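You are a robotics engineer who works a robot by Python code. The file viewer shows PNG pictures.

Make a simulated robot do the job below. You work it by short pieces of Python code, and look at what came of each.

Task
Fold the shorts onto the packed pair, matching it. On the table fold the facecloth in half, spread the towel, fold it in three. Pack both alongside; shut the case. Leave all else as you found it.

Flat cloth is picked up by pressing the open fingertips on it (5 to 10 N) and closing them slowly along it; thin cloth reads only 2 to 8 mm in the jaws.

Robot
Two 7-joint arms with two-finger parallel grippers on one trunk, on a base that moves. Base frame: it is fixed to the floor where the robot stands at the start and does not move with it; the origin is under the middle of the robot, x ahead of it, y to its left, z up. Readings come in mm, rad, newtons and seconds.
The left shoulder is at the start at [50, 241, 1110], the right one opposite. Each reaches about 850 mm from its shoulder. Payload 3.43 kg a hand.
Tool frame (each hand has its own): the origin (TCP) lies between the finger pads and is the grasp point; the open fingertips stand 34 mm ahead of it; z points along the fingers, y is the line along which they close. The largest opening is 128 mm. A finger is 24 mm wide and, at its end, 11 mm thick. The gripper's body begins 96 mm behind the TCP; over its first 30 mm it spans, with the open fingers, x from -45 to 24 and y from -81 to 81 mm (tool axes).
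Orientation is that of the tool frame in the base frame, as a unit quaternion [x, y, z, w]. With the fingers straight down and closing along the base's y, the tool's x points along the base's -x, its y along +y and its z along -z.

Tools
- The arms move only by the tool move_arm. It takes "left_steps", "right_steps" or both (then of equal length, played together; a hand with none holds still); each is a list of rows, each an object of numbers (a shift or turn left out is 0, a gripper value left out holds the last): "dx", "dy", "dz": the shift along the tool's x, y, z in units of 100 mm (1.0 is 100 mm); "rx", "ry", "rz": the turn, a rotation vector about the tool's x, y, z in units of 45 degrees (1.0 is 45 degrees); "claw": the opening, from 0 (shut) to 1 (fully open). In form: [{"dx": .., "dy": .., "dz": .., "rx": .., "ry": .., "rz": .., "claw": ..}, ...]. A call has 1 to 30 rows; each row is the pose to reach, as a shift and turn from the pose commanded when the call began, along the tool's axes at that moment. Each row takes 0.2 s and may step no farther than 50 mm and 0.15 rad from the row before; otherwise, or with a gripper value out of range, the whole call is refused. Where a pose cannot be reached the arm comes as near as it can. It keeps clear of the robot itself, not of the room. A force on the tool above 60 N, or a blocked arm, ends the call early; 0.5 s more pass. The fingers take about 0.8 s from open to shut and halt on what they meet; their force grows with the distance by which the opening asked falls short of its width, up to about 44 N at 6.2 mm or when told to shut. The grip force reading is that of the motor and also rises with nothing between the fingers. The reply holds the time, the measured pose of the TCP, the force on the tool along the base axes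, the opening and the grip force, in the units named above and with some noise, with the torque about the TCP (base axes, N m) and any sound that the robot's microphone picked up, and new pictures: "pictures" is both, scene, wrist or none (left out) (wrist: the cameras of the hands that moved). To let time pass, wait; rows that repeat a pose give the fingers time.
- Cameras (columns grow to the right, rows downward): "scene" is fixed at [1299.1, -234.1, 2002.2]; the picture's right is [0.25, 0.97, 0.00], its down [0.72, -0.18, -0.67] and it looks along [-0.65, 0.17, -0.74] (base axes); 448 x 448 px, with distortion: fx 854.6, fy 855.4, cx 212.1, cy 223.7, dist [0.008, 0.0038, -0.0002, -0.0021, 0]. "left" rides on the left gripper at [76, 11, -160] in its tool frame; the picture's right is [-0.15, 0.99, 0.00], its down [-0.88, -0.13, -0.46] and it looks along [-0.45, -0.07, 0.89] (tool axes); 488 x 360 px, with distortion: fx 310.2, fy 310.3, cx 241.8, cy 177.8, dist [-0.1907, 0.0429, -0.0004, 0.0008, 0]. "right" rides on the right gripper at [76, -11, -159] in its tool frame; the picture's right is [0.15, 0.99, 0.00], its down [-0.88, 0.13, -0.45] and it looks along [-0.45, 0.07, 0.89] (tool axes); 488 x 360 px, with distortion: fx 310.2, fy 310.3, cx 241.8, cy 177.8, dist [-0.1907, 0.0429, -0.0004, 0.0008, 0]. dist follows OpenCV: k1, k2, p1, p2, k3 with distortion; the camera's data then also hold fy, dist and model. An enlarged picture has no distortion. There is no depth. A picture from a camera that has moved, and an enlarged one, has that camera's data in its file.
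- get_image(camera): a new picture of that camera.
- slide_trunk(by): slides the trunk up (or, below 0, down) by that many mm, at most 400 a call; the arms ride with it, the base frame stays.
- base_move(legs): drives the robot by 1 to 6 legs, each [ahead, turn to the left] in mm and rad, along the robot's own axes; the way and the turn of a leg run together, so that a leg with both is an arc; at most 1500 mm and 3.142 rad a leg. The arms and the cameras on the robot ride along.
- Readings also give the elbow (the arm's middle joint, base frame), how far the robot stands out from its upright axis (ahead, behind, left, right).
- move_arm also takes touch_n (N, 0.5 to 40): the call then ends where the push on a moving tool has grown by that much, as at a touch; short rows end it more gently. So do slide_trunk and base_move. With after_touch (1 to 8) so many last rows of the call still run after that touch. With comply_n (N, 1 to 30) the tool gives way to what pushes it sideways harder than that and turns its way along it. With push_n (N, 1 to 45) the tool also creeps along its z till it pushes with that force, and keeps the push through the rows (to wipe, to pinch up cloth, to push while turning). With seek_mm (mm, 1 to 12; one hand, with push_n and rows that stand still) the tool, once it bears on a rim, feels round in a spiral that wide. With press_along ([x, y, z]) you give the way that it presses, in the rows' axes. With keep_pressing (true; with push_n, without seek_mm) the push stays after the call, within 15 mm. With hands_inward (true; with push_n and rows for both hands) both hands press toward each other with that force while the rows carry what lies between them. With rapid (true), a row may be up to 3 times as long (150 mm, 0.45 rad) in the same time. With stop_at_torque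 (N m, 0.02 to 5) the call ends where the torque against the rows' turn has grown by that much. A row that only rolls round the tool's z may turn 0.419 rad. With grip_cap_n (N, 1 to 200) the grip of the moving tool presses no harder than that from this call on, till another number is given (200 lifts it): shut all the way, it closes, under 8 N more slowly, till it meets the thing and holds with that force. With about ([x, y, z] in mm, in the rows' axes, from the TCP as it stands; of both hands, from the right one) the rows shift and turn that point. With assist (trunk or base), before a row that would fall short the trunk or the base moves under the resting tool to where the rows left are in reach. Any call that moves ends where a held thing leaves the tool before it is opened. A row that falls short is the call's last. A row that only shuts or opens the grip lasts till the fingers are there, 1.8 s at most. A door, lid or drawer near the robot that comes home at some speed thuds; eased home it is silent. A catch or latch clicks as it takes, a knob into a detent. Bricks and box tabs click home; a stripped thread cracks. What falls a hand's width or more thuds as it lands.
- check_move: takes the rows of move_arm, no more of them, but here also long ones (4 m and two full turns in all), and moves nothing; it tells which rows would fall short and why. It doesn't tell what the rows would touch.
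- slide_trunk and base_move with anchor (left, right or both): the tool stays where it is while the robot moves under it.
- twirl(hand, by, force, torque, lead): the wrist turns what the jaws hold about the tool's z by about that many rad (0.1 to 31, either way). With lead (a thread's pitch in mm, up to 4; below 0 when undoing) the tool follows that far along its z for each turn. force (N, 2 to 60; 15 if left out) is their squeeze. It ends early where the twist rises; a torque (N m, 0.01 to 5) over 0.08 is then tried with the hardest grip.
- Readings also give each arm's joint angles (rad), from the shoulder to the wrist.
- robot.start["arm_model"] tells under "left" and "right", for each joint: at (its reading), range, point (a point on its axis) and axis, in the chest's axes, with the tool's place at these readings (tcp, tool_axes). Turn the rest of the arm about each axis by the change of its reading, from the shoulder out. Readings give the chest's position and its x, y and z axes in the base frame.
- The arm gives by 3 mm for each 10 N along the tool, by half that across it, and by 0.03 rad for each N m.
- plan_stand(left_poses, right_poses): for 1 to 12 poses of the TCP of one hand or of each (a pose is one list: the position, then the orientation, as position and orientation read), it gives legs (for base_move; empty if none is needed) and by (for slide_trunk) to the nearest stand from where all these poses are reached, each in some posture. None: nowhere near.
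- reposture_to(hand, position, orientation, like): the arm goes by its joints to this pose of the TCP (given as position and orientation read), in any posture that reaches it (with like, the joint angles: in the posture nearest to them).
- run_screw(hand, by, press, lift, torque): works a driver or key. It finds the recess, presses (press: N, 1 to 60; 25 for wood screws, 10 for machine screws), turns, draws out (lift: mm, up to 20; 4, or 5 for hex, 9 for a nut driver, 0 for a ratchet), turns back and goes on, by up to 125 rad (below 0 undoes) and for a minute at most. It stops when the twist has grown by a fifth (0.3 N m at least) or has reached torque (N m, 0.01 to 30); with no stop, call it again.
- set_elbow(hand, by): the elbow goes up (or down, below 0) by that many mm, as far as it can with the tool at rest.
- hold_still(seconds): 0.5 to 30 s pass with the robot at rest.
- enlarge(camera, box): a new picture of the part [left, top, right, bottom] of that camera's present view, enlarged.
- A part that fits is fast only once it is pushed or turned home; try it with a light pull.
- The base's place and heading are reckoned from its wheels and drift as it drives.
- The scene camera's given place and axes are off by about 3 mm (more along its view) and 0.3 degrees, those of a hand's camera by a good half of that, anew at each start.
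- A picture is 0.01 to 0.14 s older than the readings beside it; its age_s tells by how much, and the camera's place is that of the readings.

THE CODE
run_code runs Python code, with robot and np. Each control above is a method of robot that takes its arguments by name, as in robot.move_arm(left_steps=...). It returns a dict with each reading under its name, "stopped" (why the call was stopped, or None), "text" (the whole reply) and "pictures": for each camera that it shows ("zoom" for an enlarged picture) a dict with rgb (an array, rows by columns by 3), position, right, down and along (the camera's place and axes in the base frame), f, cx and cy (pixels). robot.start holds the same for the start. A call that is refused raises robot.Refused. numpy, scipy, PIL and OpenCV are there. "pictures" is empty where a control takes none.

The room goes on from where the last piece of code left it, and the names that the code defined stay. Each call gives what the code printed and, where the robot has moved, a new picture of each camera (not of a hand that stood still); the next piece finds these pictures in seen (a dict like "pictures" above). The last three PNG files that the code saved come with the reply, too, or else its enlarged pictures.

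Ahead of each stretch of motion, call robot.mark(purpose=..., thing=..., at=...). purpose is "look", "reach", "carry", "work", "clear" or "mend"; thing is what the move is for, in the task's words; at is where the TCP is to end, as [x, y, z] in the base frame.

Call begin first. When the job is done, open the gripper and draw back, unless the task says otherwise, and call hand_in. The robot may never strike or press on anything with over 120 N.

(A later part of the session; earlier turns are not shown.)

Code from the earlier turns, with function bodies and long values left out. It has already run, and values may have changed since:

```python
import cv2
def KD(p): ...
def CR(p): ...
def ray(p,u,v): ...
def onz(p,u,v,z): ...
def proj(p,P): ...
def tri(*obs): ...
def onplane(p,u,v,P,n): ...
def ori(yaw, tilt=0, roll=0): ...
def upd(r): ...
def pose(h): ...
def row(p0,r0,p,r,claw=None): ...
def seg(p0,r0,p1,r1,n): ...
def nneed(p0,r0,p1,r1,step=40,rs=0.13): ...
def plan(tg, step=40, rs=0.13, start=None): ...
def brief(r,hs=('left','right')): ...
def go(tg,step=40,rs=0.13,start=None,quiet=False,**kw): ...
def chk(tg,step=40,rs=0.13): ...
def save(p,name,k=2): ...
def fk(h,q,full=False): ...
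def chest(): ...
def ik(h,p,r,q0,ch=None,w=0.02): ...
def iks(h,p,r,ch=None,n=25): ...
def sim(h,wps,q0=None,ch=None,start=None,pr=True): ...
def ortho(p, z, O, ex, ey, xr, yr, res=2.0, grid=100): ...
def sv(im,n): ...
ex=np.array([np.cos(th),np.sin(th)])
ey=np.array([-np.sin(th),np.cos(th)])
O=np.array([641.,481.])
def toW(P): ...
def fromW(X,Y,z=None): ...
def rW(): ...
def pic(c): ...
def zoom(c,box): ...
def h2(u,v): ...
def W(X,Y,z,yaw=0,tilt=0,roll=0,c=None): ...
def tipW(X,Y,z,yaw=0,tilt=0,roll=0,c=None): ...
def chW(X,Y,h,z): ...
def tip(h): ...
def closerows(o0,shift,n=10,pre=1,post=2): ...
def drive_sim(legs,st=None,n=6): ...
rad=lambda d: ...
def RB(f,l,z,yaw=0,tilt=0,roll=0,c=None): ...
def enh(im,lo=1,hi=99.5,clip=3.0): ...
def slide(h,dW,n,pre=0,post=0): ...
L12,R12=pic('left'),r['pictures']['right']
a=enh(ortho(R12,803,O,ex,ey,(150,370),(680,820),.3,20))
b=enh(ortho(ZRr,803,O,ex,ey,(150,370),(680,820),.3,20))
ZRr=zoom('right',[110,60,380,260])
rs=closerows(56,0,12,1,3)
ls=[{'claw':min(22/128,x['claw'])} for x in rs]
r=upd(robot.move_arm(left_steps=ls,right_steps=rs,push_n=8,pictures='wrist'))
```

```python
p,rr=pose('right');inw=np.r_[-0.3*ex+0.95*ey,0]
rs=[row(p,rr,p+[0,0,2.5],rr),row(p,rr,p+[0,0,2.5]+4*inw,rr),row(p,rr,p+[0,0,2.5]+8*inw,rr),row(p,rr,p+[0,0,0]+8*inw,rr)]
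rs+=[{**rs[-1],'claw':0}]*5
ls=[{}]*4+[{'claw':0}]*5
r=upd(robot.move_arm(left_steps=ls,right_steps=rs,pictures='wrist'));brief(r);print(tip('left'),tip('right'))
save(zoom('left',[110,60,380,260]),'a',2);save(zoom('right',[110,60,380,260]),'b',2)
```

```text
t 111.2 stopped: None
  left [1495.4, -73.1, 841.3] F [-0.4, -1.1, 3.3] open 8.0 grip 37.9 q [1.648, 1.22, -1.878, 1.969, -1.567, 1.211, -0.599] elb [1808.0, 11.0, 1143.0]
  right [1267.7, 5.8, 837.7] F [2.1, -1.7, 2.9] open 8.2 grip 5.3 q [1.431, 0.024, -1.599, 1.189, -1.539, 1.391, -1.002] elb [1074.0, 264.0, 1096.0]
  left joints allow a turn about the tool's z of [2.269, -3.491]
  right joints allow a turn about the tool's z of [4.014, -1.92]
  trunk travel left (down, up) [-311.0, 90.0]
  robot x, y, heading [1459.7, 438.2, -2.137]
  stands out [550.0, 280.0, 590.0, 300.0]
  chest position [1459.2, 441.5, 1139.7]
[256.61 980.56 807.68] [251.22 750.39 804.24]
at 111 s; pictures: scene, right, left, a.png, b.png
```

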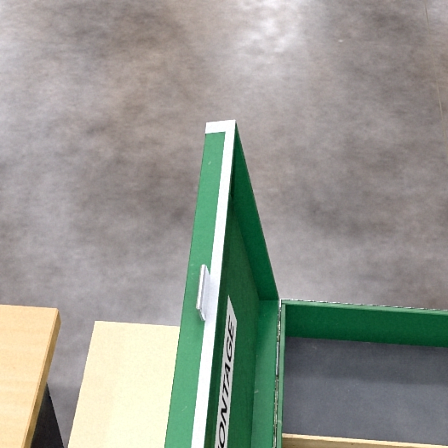

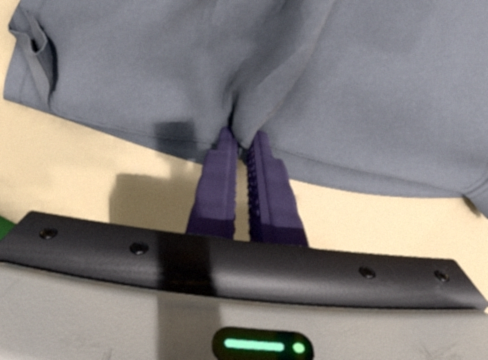

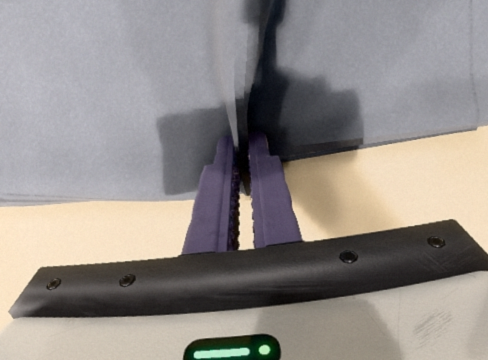

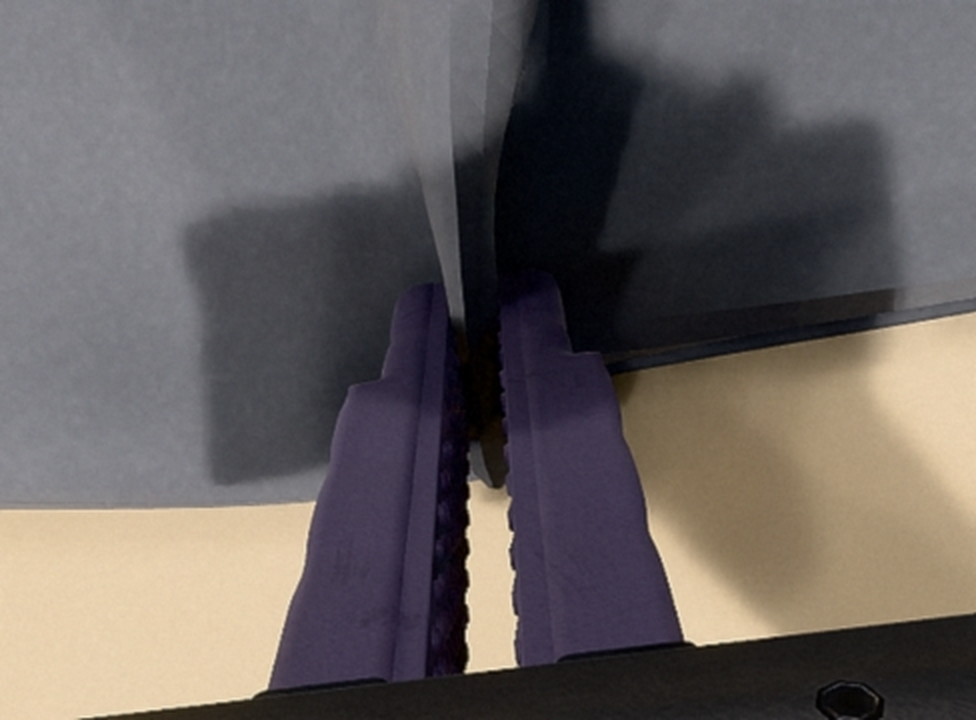

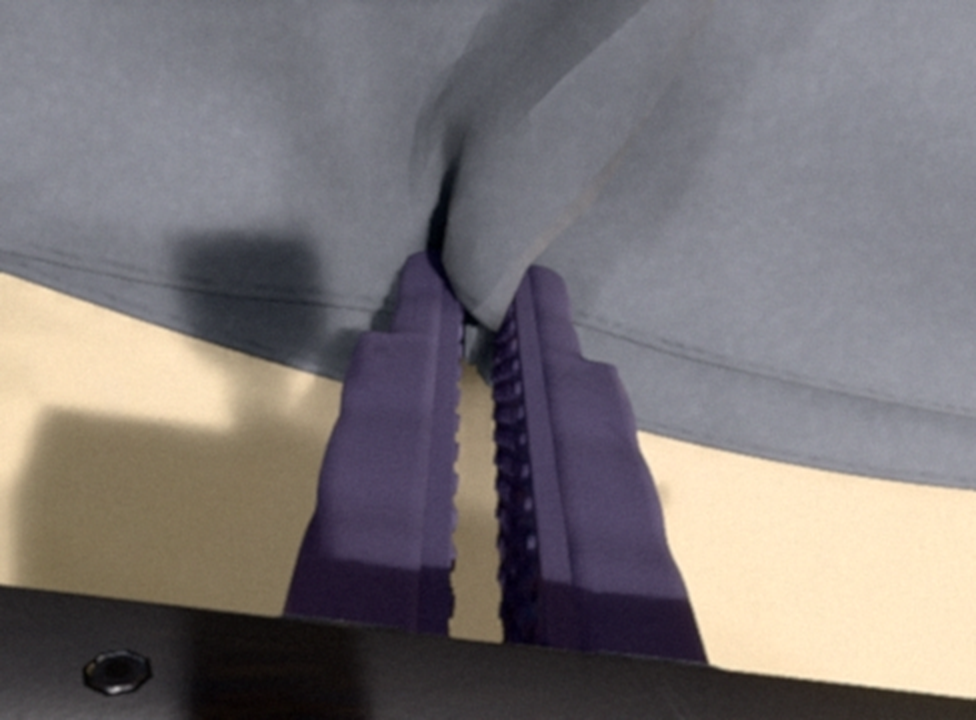

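```python
robot.mark(purpose='carry',thing='shorts onto the packed pair',at=list(tipW(100,330,840,-90,0,10)[0]))
tg={'left':[tipW(256,981,840,90,-8,0,0),tipW(255,981,900,90,-8,0,0)],'right':[tipW(252,750,838,-78,-10,0,0),tipW(254,748,900,-88,-10,0,0)]}
r=go(tg,step=20,pictures='wrist');print(tip('left'),tip('right'))
save(r['pictures']['left'],'a',2);save(r['pictures']['right'],'b',2)
```

```text
t 112.8 stopped: None
  left [1495.6, -72.3, 931.6] F [0.5, -0.1, -1.0] open 8.0 grip 37.6 q [1.792, 1.223, -1.745, 1.972, -1.412, 1.464, -0.578] elb [1810.0, 13.0, 1163.0]
  right [1265.2, 5.3, 932.5] F [1.2, -0.2, -2.2] open 4.2 grip 40.2 q [1.587, 0.063, -1.51, 1.278, -1.468, 1.497, -0.644] elb [1062.0, 267.0, 1146.0]
  left joints allow a turn about the tool's z of [2.269, -3.491]
  right joints allow a turn about the tool's z of [3.665, -2.269]
  trunk travel left (down, up) [-311.0, 90.0]
  robot x, y, heading [1459.7, 438.2, -2.137]
  stands out [550.0, 280.0, 590.0, 300.0]
  chest position [1459.2, 441.1, 1139.6]
[255.11 981.06 897.9 ] [254.04 748.31 899.01]
at 113 s; pictures: scene, right, left, a.png, b.png
```

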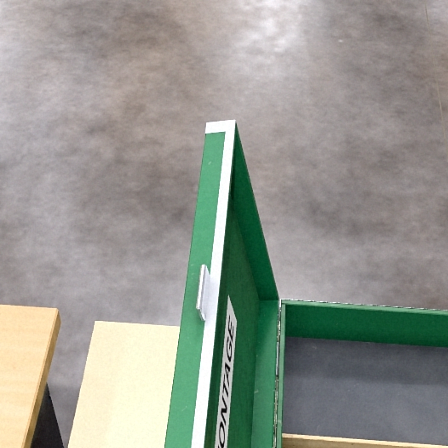

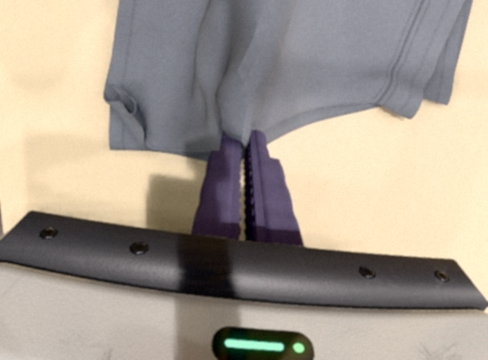

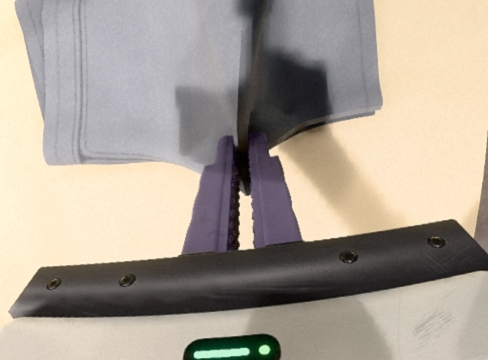

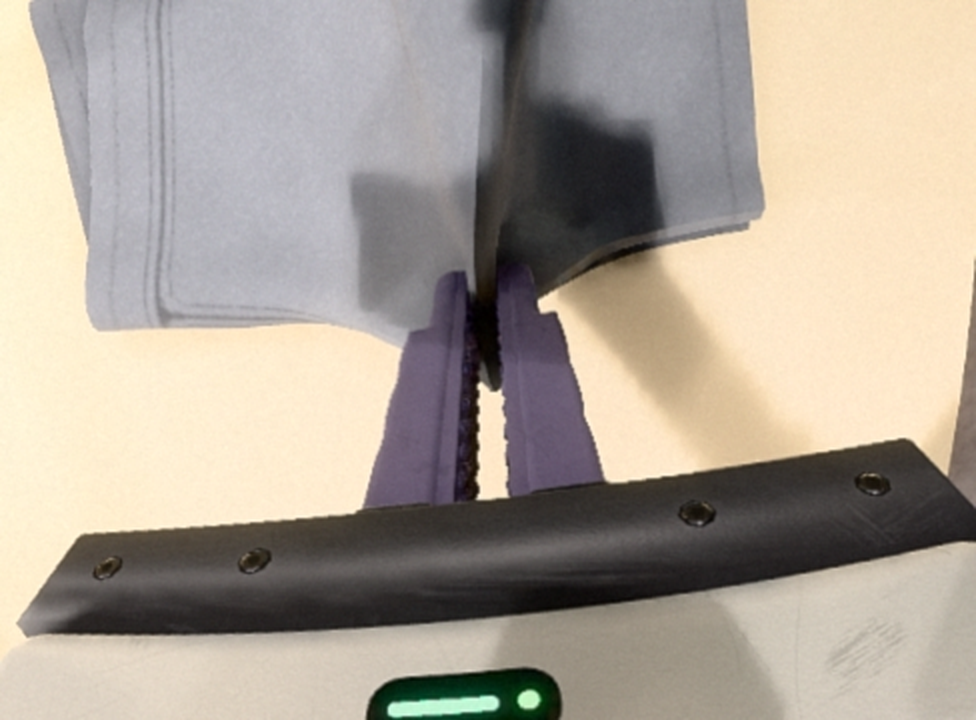

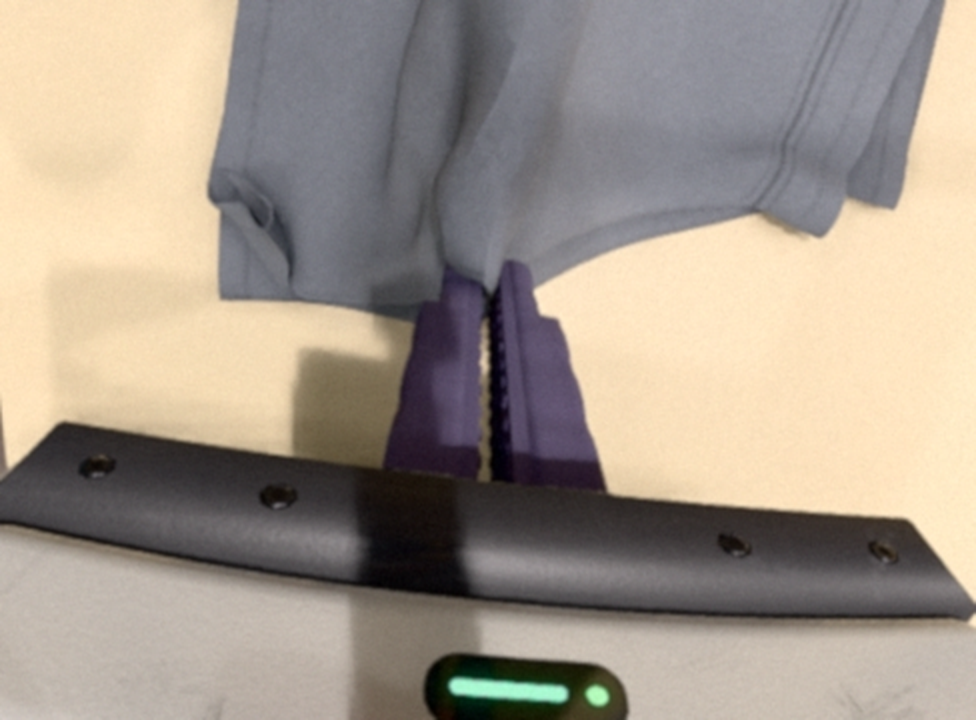

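```python
L13,R13=r['pictures']['left'],r['pictures']['right']
sv(np.hstack([enh(ortho(p,803,O,ex,ey,(0,560),(650,1100),.8,50)) for p in(L13,R13)]),'a')
Zr=zoom('right',[90,60,330,200]);sv(cv2.resize(enh(Zr['rgb']),None,fx=2,fy=2,interpolation=cv2.INTER_CUBIC),'b')
for nm,uv in [('low hem',(110,149)),('low waist',(448,104)),('top waist',(411,118)),('edge near finger',(207,160))]: print(nm,toW(onz(R13,*uv,803)))
print('before: low hem',toW(onz(R12,0,0,803))*0)
```

```text
low hem [128.84 704.85 803.  ]
low waist [465.28 817.21 803.  ]
top waist [425.86 792.87 803.  ]
edge near finger [228.26 710.59 803.  ]
before: low hem [0. 0. 0.]
at 114 s; pictures: a.png, b.png
```

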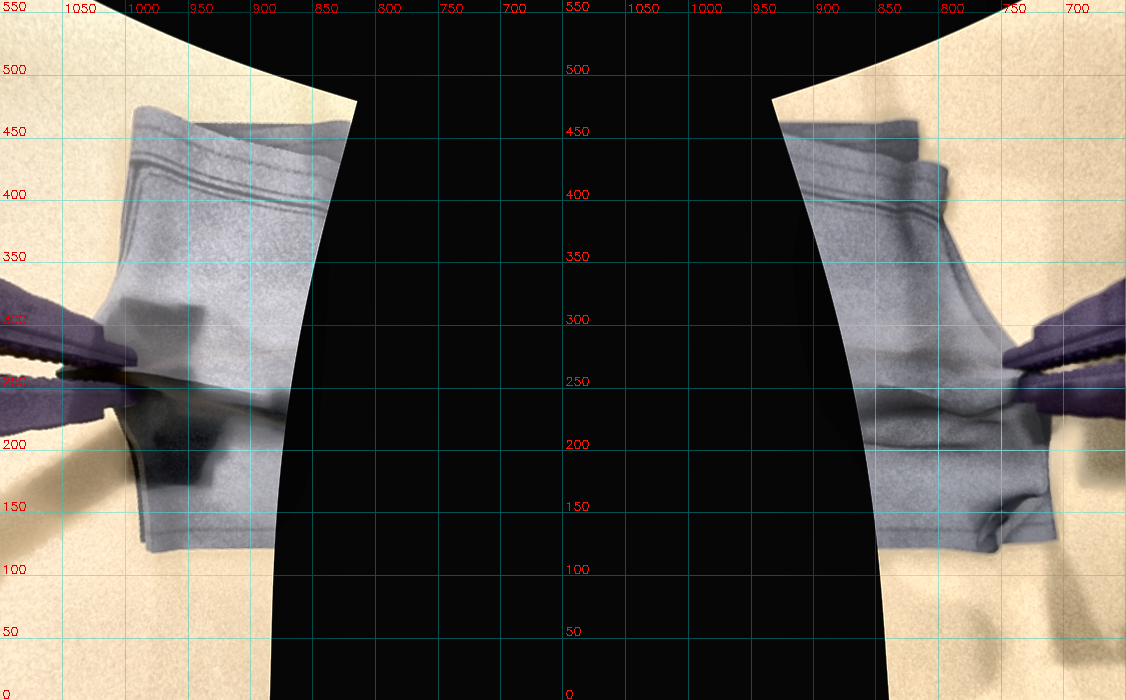

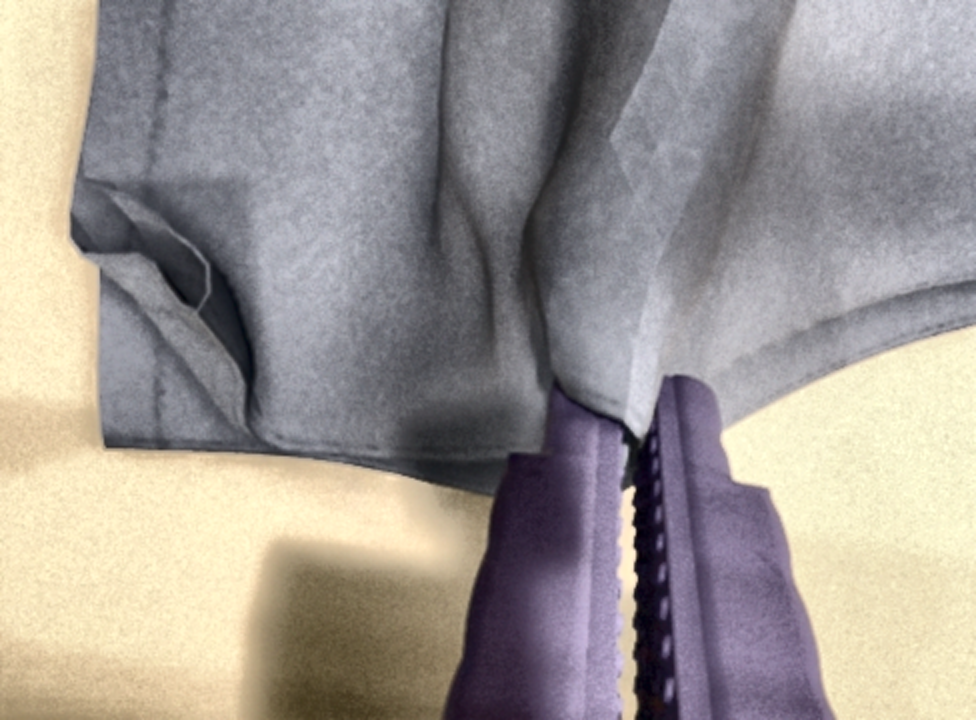

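```python
r=upd(robot.slide_trunk(by=60));print(r['chest position'],tip('left'),tip('right'),r['stopped'])
def both(X,YL,z,ft,sep=233,tl=-8,tr=-8,c=0): return tipW(X,YL,z,90,tl,-ft,c),tipW(X,YL-sep,z,-90,tr,ft,c)
wp=[both(255,975,1100,0),both(255,930,1195,8),both(300,700,1200,20,tr=-4),both(350,550,1190,27,tr=0)]
wp2=[both(372,550,1085,27,tr=0),both(270,550,990,20,tr=0),both(180,550,900,14,tr=-2),both(100,550,838,8,tr=-4)]
tg={'left':[w[0] for w in wp+wp2],'right':[w[1] for w in wp+wp2]}
for h in tg: sim(h,tg[h])
print(len(plan(tg,60)['left_steps']));chk(tg,60)
```

```text
[1459.1, 440.9, 1197.7] [255.37 980.64 956.9 ] [254.44 748.14 957.81] None
   left [1490.  -70. 1134.] [ 2.07  1.12 -1.64  1.83 -1.18  1.76 -0.56] err 0.0 0.0
   left [1449.  -52. 1228.] [ 2.23  0.95 -1.56  1.74 -1.13  1.84 -0.44] err 0.0 0.0
   left [1219.  -15. 1232.] [ 2.18  0.3  -1.6   1.4  -1.33  1.6  -0.23] err 0.0 0.0
   left [1062.  -12. 1220.] [ 2.1  -0.26 -1.68  0.66 -1.44  1.51 -0.43] err 0.0 0.001
   left [1055.  -33. 1115.] [ 1.94 -0.18 -1.77  0.86 -1.53  1.34 -0.3 ] err 0.0 0.0
   left [1086.   61. 1022.] [ 1.87 -0.12 -1.82  1.27 -1.56  1.27  0.05] err 0.0 0.0
   left [1113.  143.  933.] [ 1.76 -0.16 -1.89  1.46 -1.62  1.18  0.31] err 0.0 0.0
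   left [1137.  215.  871.] [ 1.65 -0.23 -1.94  1.53 -1.68  1.12  0.48] err 0.0 0.0
   right [1260.    6. 1134.] [ 1.84 -0.   -1.39  1.11 -1.32  1.74 -0.64] err 0.0 0.0
   right [1219.   25. 1228.] [ 1.99  0.12 -1.31  1.16 -1.31  1.81 -0.68] err 0.0 0.0
   right [ 991.   61. 1232.] [ 1.95  0.57 -1.33  1.26 -1.49  1.74 -1.09] err 0.0 0.0
   right [ 836.   63. 1220.] [ 1.92  0.65 -1.37  0.94 -1.62  1.59 -1.51] err 0.0 0.0
   right [ 829.   43. 1115.] [ 1.73  0.7  -1.4   1.06 -1.65  1.4  -1.46] err 0.0 0.0
   right [ 860.  136. 1022.] [ 1.59  1.   -1.46  1.52 -1.66  1.37 -1.29] err 0.0 0.0
   right [886. 218. 933.] [ 1.45  1.21 -1.53  1.76 -1.67  1.26 -1.26] err 0.0 0.0
   right [909. 291. 872.] [ 1.34  1.35 -1.61  1.88 -1.67  1.18 -1.29] err 0.0 0.0
22
every row is in reach
at 115 s; pictures: scene, right, left
```

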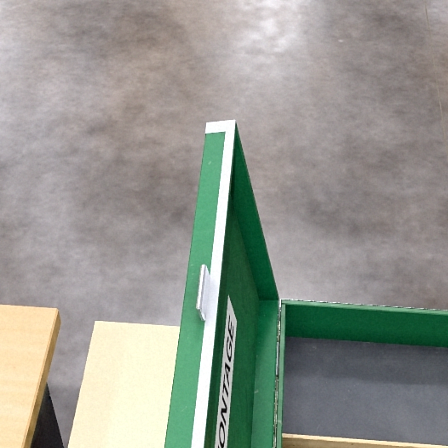

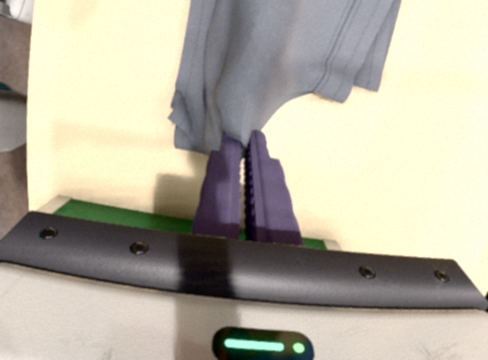

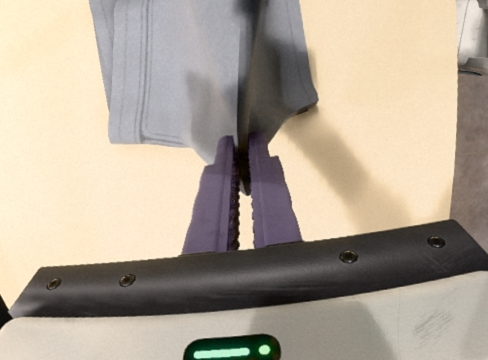

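```python
tg={'left':[w[0] for w in wp],'right':[w[1] for w in wp]}
print(len(plan(tg,27)['left_steps']))
r=go(tg,step=27,pictures='wrist');print(tip('left'),tip('right'))
L14,R14=r['pictures']['left'],r['pictures']['right']
save(L14,'a',2);save(R14,'b',2)
sv(np.hstack([ortho(p,822,O,ex,ey,(0,500),(150,700),1,50) for p in(L14,R14)]),'c')
```

```text
25
t 120.9 stopped: None
  left [1062.3, -13.4, 1221.0] F [0.2, 0.6, -2.0] open 7.8 grip 37.8 q [2.084, -0.257, -1.644, 0.663, -1.478, 1.522, -0.429] elb [1414.0, 105.0, 1343.0]
  right [837.0, 65.8, 1221.2] F [3.1, -1.4, -4.4] open 4.2 grip 39.6 q [1.899, 0.66, -1.339, 0.977, -1.642, 1.6, -1.487] elb [952.0, 420.0, 1287.0]
  left joints allow a turn about the tool's z of [2.443, -1.571]
  right joints allow a turn about the tool's z of [4.538, -1.396]
  trunk travel left (down, up) [-371.0, 30.0]
  robot x, y, heading [1459.7, 438.2, -2.137]
  stands out [680.0, 280.0, 300.0, 480.0]
  chest position [1458.9, 441.1, 1200.0]
[ 351.37  551.1  1190.97] [ 347.67  316.79 1190.97]
at 121 s; pictures: scene, right, left, a.png, b.png, c.png
```

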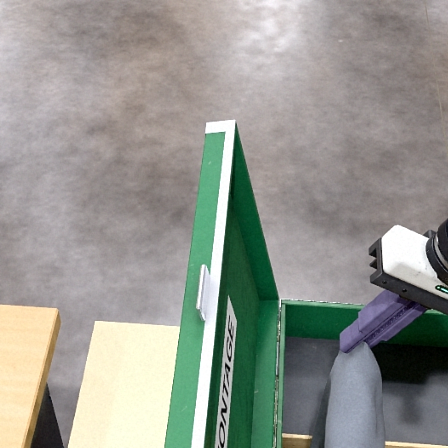

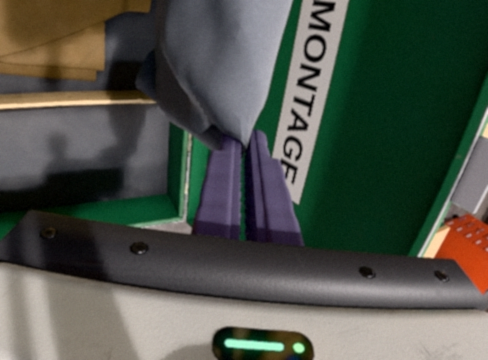

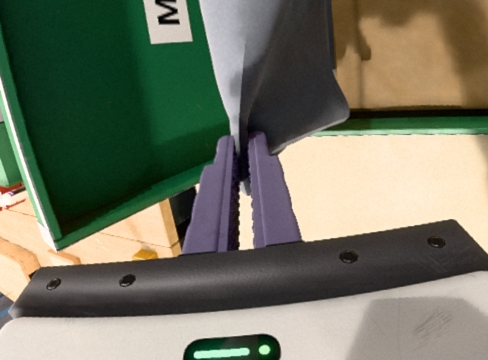

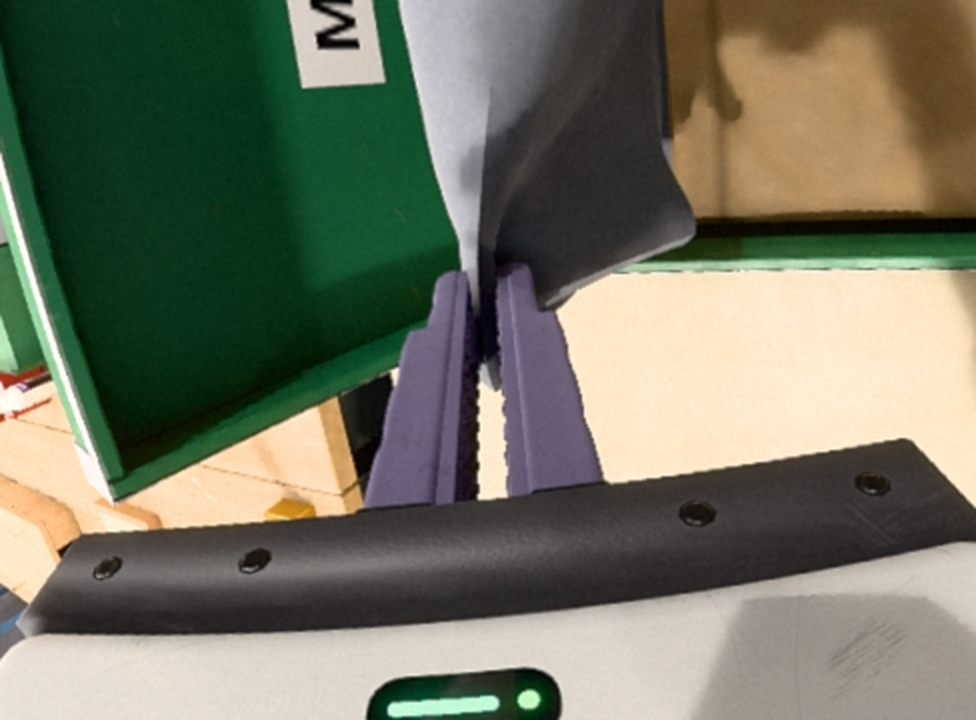

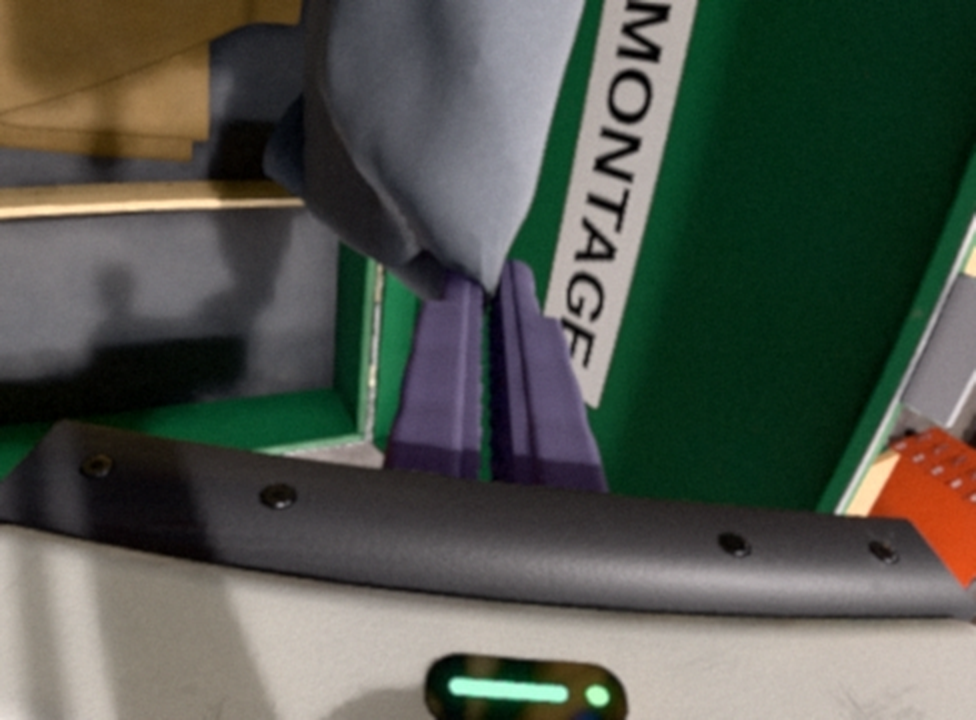

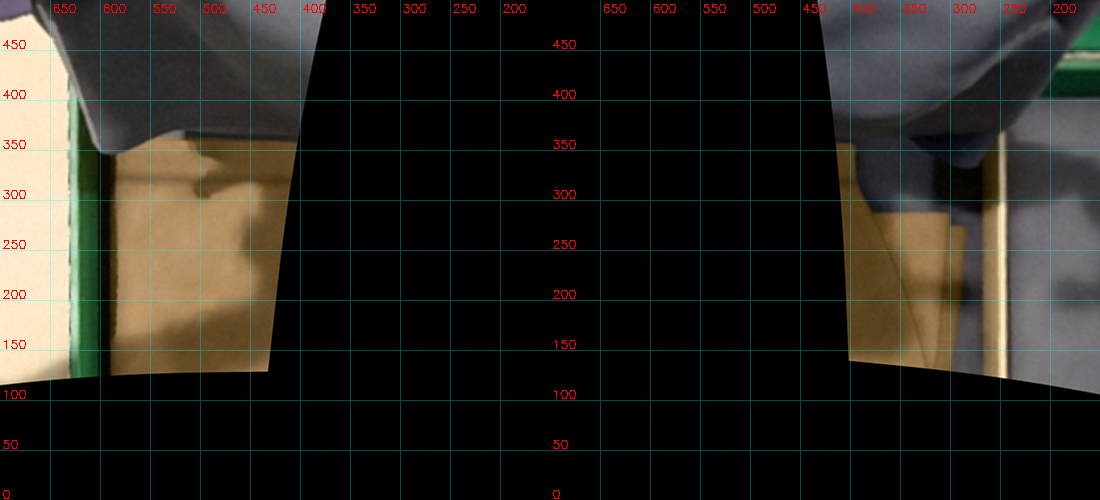

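```python
wp2=[both(366,552,1100,25,tr=0),both(352,552,1062,23,tr=0),both(318,552,1025,20,tr=0),both(250,552,960,17,tr=0)]
r=go({'left':[w[0] for w in wp2],'right':[w[1] for w in wp2]},step=16,pictures='wrist');print(tip('left'),tip('right'))
L15,R15=r['pictures']['left'],r['pictures']['right']
save(L15,'a',2);save(R15,'b',2)
sv(np.hstack([enh(ortho(p,820,O,ex,ey,(0,500),(150,700),1,50)) for p in(L15,R15)]),'c')
```

```text
t 126.6 stopped: None
  left [1093.4, 77.3, 992.2] F [0.2, -1.0, -0.7] open 7.8 grip 37.8 q [1.81, -0.106, -1.82, 1.316, -1.587, 1.251, 0.101] elb [1430.0, 46.0, 1269.0]
  right [868.7, 153.2, 993.1] F [1.9, -1.6, -1.8] open 4.2 grip 40.0 q [1.525, 1.026, -1.45, 1.566, -1.672, 1.368, -1.278] elb [919.0, 517.0, 1195.0]
  left joints allow a turn about the tool's z of [2.967, -2.793]
  right joints allow a turn about the tool's z of [4.189, -1.745]
  trunk travel left (down, up) [-371.0, 30.0]
  robot x, y, heading [1459.7, 438.2, -2.137]
  stands out [600.0, 280.0, 300.0, 560.0]
  chest position [1459.1, 441.0, 1201.0]
[250.15 551.88 960.03] [249.08 319.77 960.58]
at 127 s; pictures: scene, right, left, a.png, b.png, c.png
```

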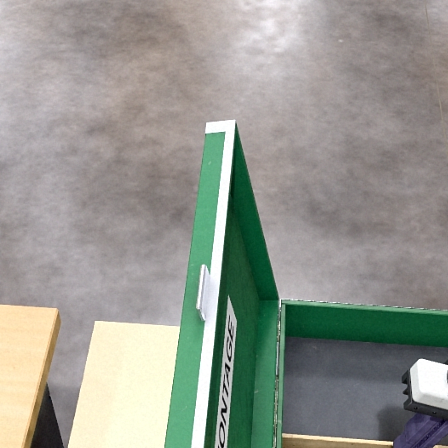

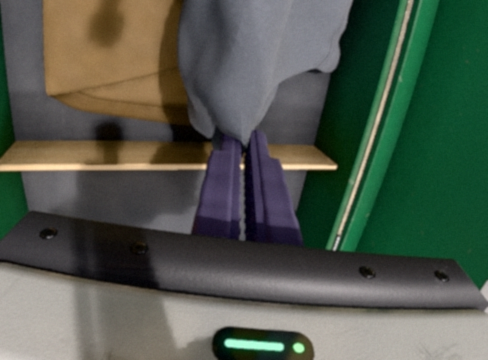

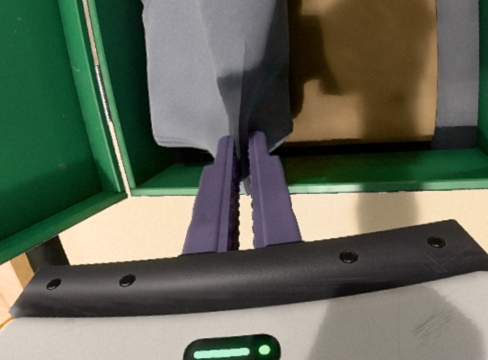

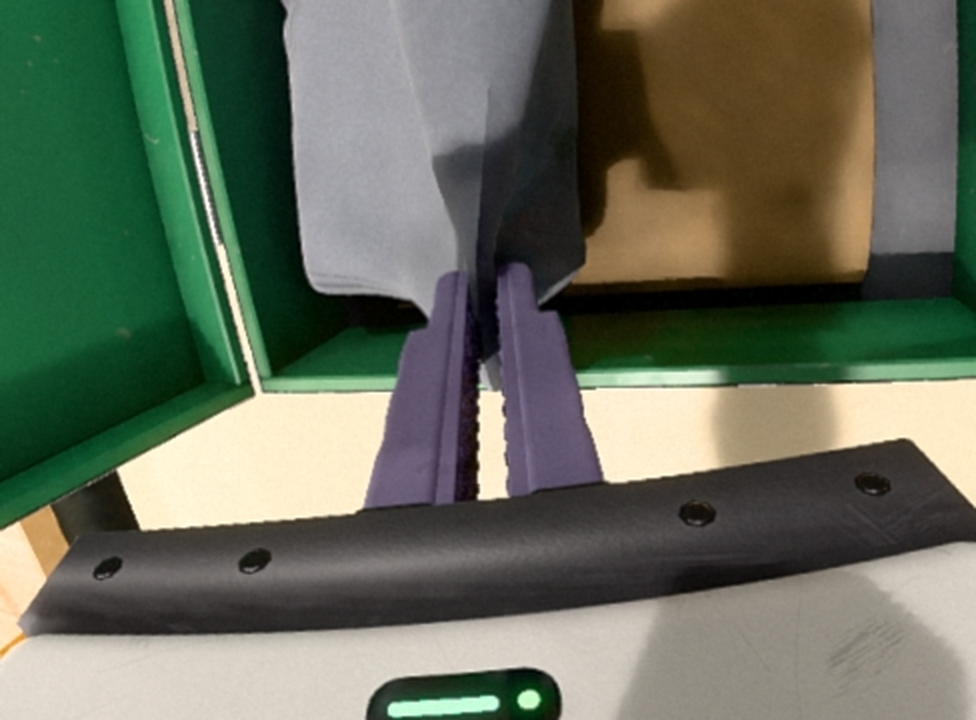

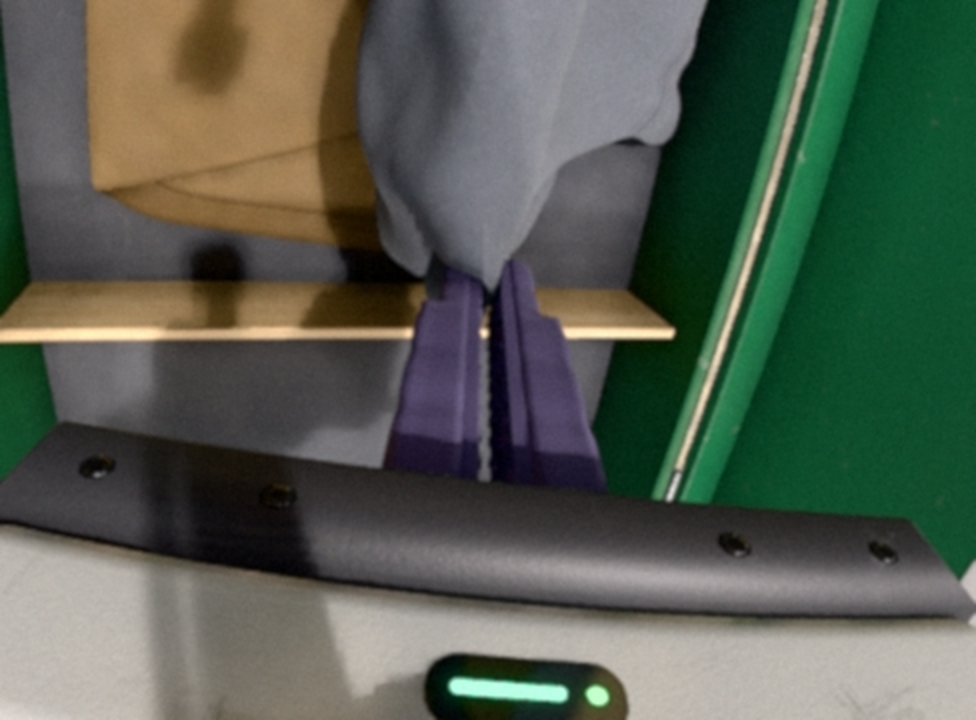

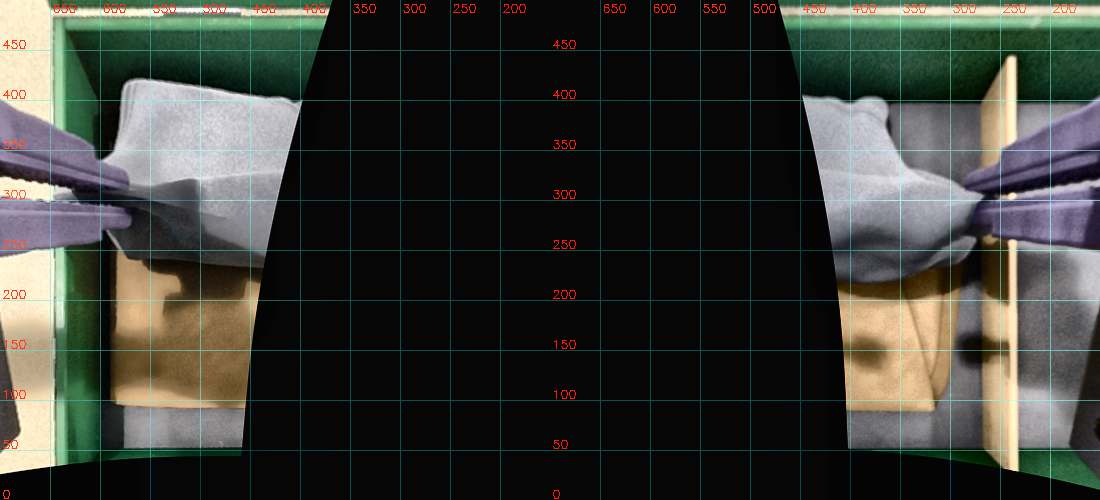

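```python
for c,box,n in [('left',[120,0,320,180],'a'),('right',[170,0,370,160],'b')]:
    Z=zoom(c,box);sv(cv2.resize(enh(Z['rgb']),None,fx=2,fy=2,interpolation=cv2.INTER_CUBIC),n)
```

```text
at 127 s; pictures: a.png, b.png
```

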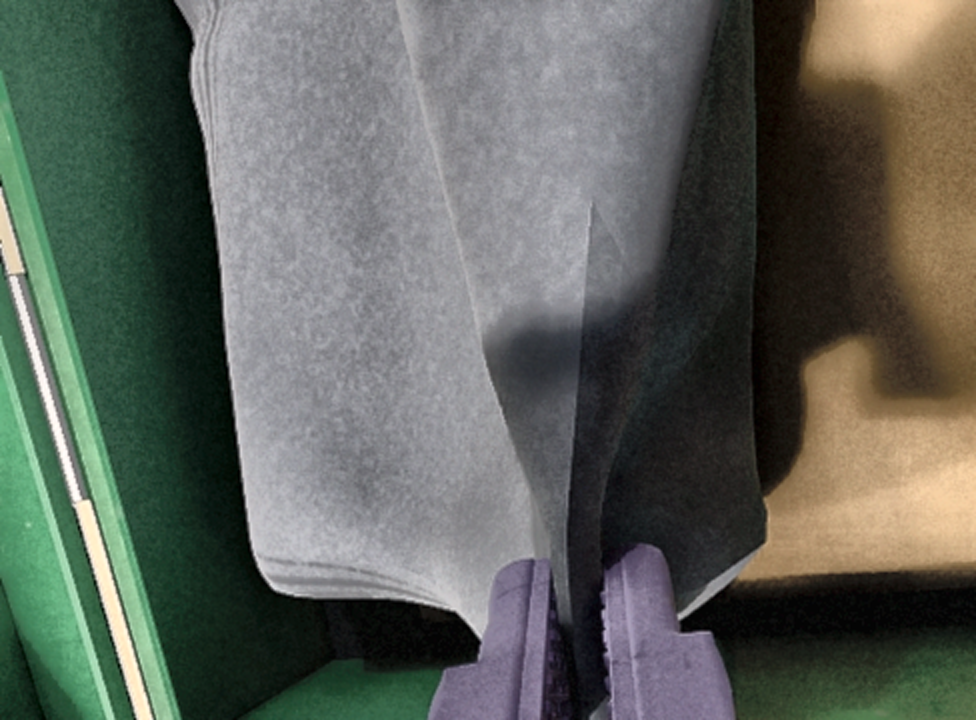

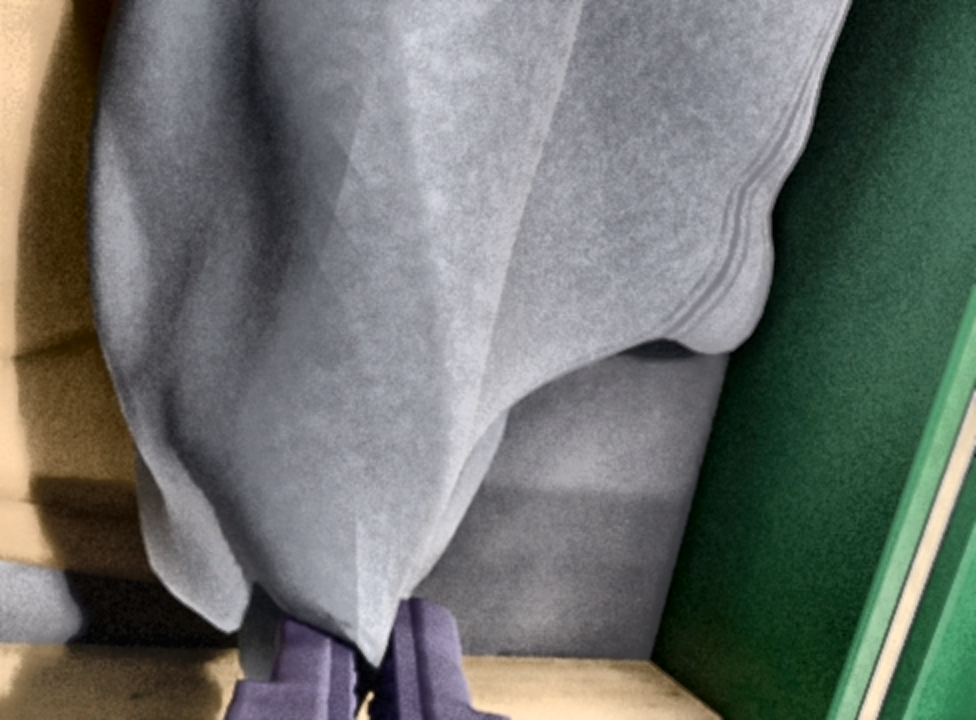

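```python
wp3=[both(205,552,935,15,tr=0),both(160,552,900,12,tr=-1),both(125,552,865,9,tr=-2)]
r=go({'left':[w[0] for w in wp3],'right':[w[1] for w in wp3]},step=16,pictures='wrist');print(tip('left'),tip('right'))
L15,R15=r['pictures']['left'],r['pictures']['right']
save(L15,'a',2);save(R15,'b',2)
sv(np.hstack([enh(ortho(p,822,O,ex,ey,(0,500),(150,700),1,50)) for p in(L15,R15)]),'c')
```

```text
t 129.6 stopped: None
  left [1130.8, 191.9, 898.3] F [-0.8, -0.7, 0.1] open 7.8 grip 37.9 q [1.67, -0.185, -1.894, 1.518, -1.663, 1.168, 0.417] elb [1410.0, 57.0, 1225.0]
  right [905.4, 267.3, 898.5] F [1.7, -2.2, -2.1] open 4.2 grip 39.7 q [1.335, 1.295, -1.518, 1.864, -1.703, 1.262, -1.239] elb [928.0, 602.0, 1178.0]
  left joints allow a turn about the tool's z of [3.316, -2.618]
  right joints allow a turn about the tool's z of [4.189, -1.745]
  trunk travel left (down, up) [-371.0, 30.0]
  robot x, y, heading [1459.7, 438.2, -2.137]
  stands out [500.0, 280.0, 300.0, 600.0]
  chest position [1459.3, 440.9, 1201.0]
[125.05 551.31 865.05] [124.69 319.48 864.95]
at 130 s; pictures: scene, right, left, a.png, b.png, c.png
```

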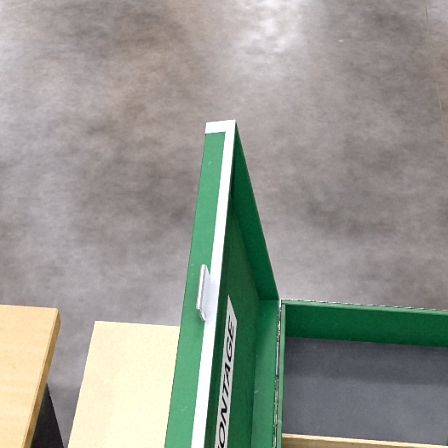

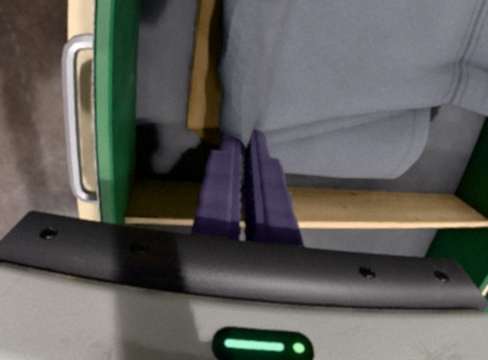

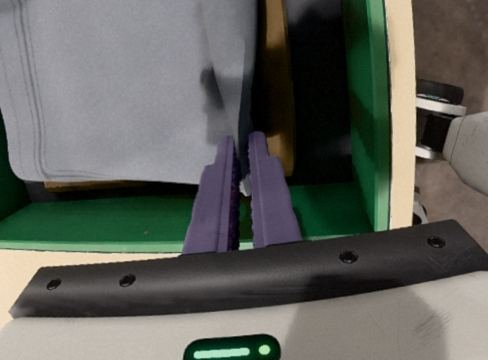

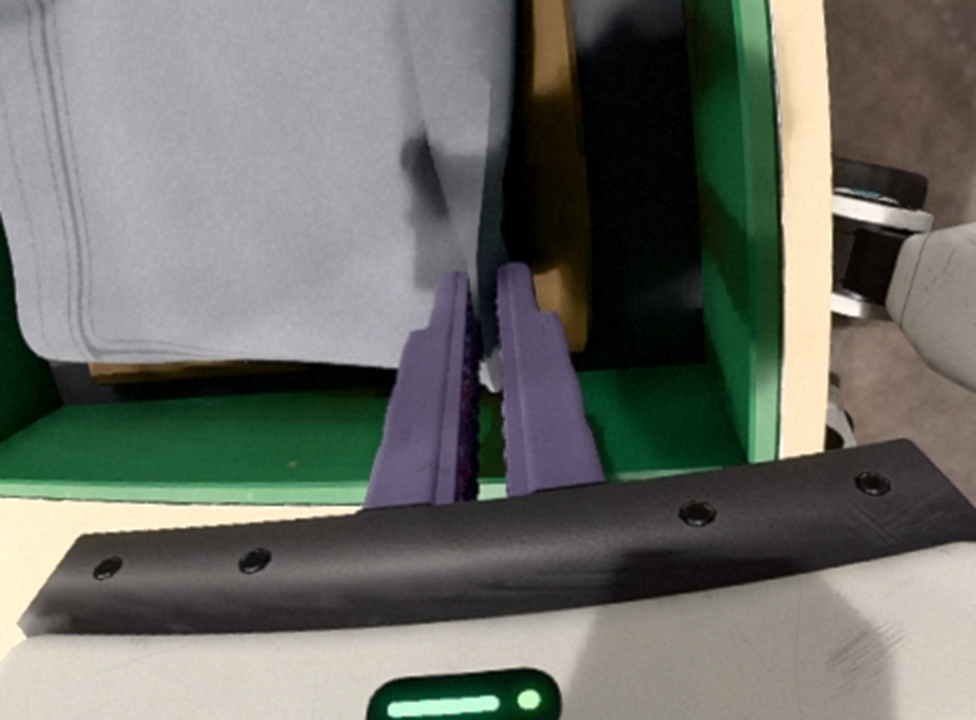

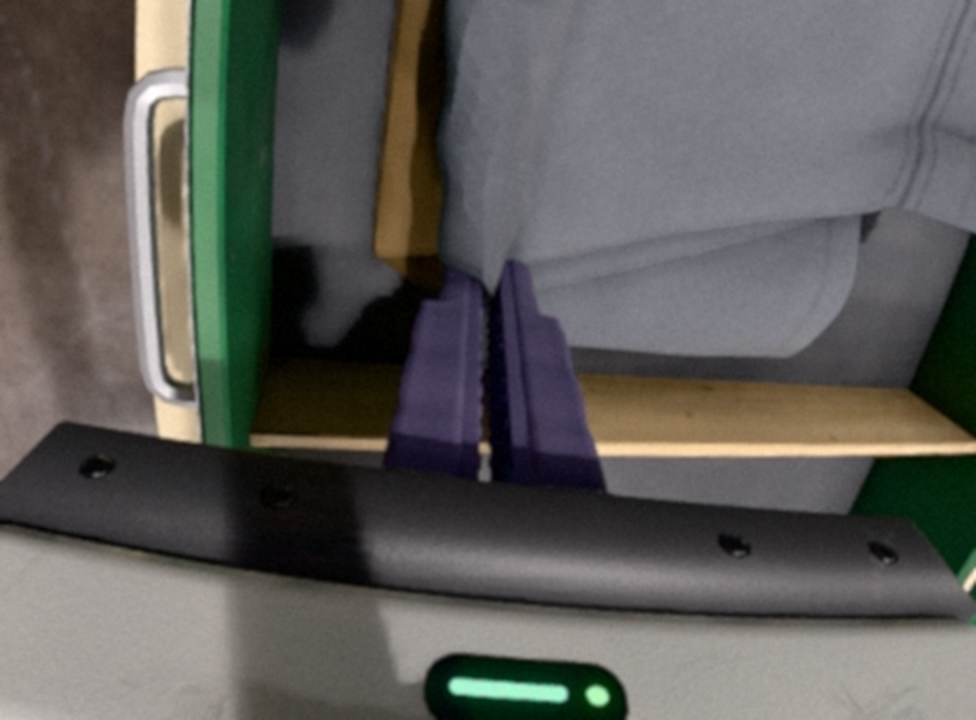

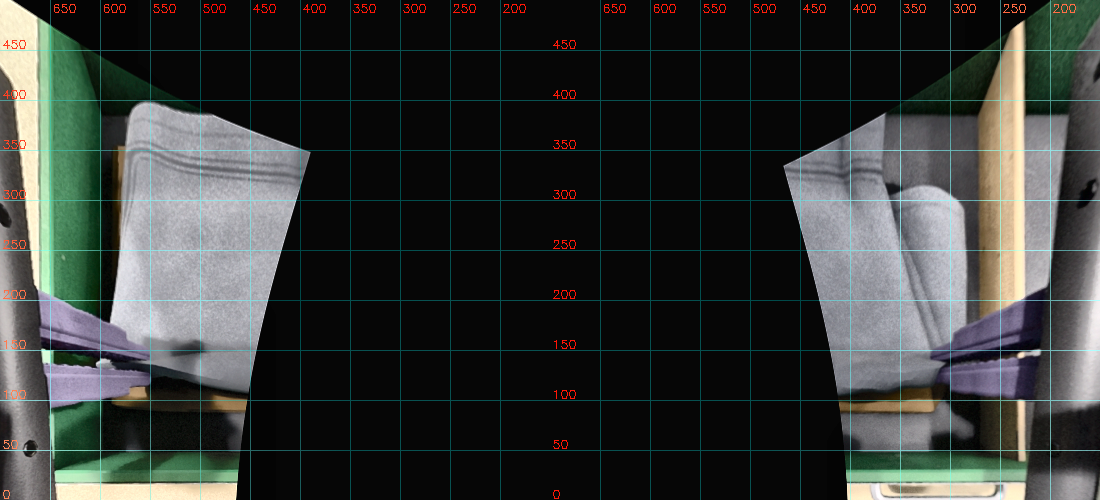

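```python
wp4=[both(112,554,848,7,tr=-2),both(105,555,832,6,tr=-2)]
r=go({'left':[w[0] for w in wp4],'right':[w[1] for w in wp4]},step=12);print(tip('left'),tip('right'))
robot.mark(purpose='clear',thing='shorts',at=list(both(150,555,1000,6)[0][0]))
wp5=[both(104,555,832,6,tr=-2,c=16),both(102,555,834,6,tr=-2,c=30),both(100,555,840,6,tr=-2,c=36),both(100,555,865,6,tr=-2,c=36),both(105,555,915,6,tr=-2,c=36),both(170,545,1010,6,tr=-6,c=36)]
r=go({'left':[w[0] for w in wp5],'right':[w[1] for w in wp5]},step=30,pictures='wrist');print(tip('left'),tip('right'))
L16,R16=r['pictures']['left'],r['pictures']['right']
save(L16,'a',2);save(R16,'b',2)
sv(np.hstack([enh(ortho(p,826,O,ex,ey,(0,500),(150,700),1,50)) for p in(L16,R16)]),'c')
```

```text
t 131.0 stopped: None
  left [1138.2, 206.8, 872.4] F [-1.0, -1.1, 14.6] open 8.2 grip 39.5 q [1.613, -0.188, -1.922, 1.522, -1.686, 1.126, 0.429] elb [1408.1, 57.0, 1207.0]
  right [912.8, 282.4, 870.0] F [2.3, -2.2, 6.0] open 4.6 grip 41.1 q [1.281, 1.29, -1.545, 1.854, -1.719, 1.236, -1.241] elb [929.0, 602.0, 1172.0]
  left joints allow a turn about the tool's z of [3.316, -2.618]
  right joints allow a turn about the tool's z of [4.189, -1.745]
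  trunk travel left (down, up) [-371.0, 30.0]
  robot x, y, heading [1459.7, 438.2, -2.137]
  stands out [490.0, 280.0, 300.0, 590.0]
  chest position [1460.3, 441.7, 1201.4]
[107.1  553.39 838.98] [106.37 321.88 836.23]
t 134.3 stopped: None
  left [1110.3, 149.2, 1036.2] F [1.7, 0.1, -1.9] open 35.5 grip 0.1 q [1.829, -0.124, -1.649, 1.326, -1.403, 1.405, 0.115] elb [1427.0, 51.0, 1277.0]
  right [881.9, 224.7, 1038.9] F [3.0, -0.2, -2.2] open 35.7 grip 0.1 q [1.602, 1.112, -1.386, 1.571, -1.482, 1.665, -1.356] elb [919.0, 544.0, 1209.0]
  left joints allow a turn about the tool's z of [2.967, -2.967]
  right joints allow a turn about the tool's z of [4.363, -1.571]
  trunk travel left (down, up) [-371.0, 30.0]
  robot x, y, heading [1459.7, 438.2, -2.137]
  stands out [560.0, 280.0, 300.0, 570.0]
  chest position [1459.2, 441.1, 1200.4]
[ 169.81  545.52 1002.65] [ 170.52  312.8  1005.23]
at 134 s; pictures: scene, right, left, a.png, b.png, c.png
```

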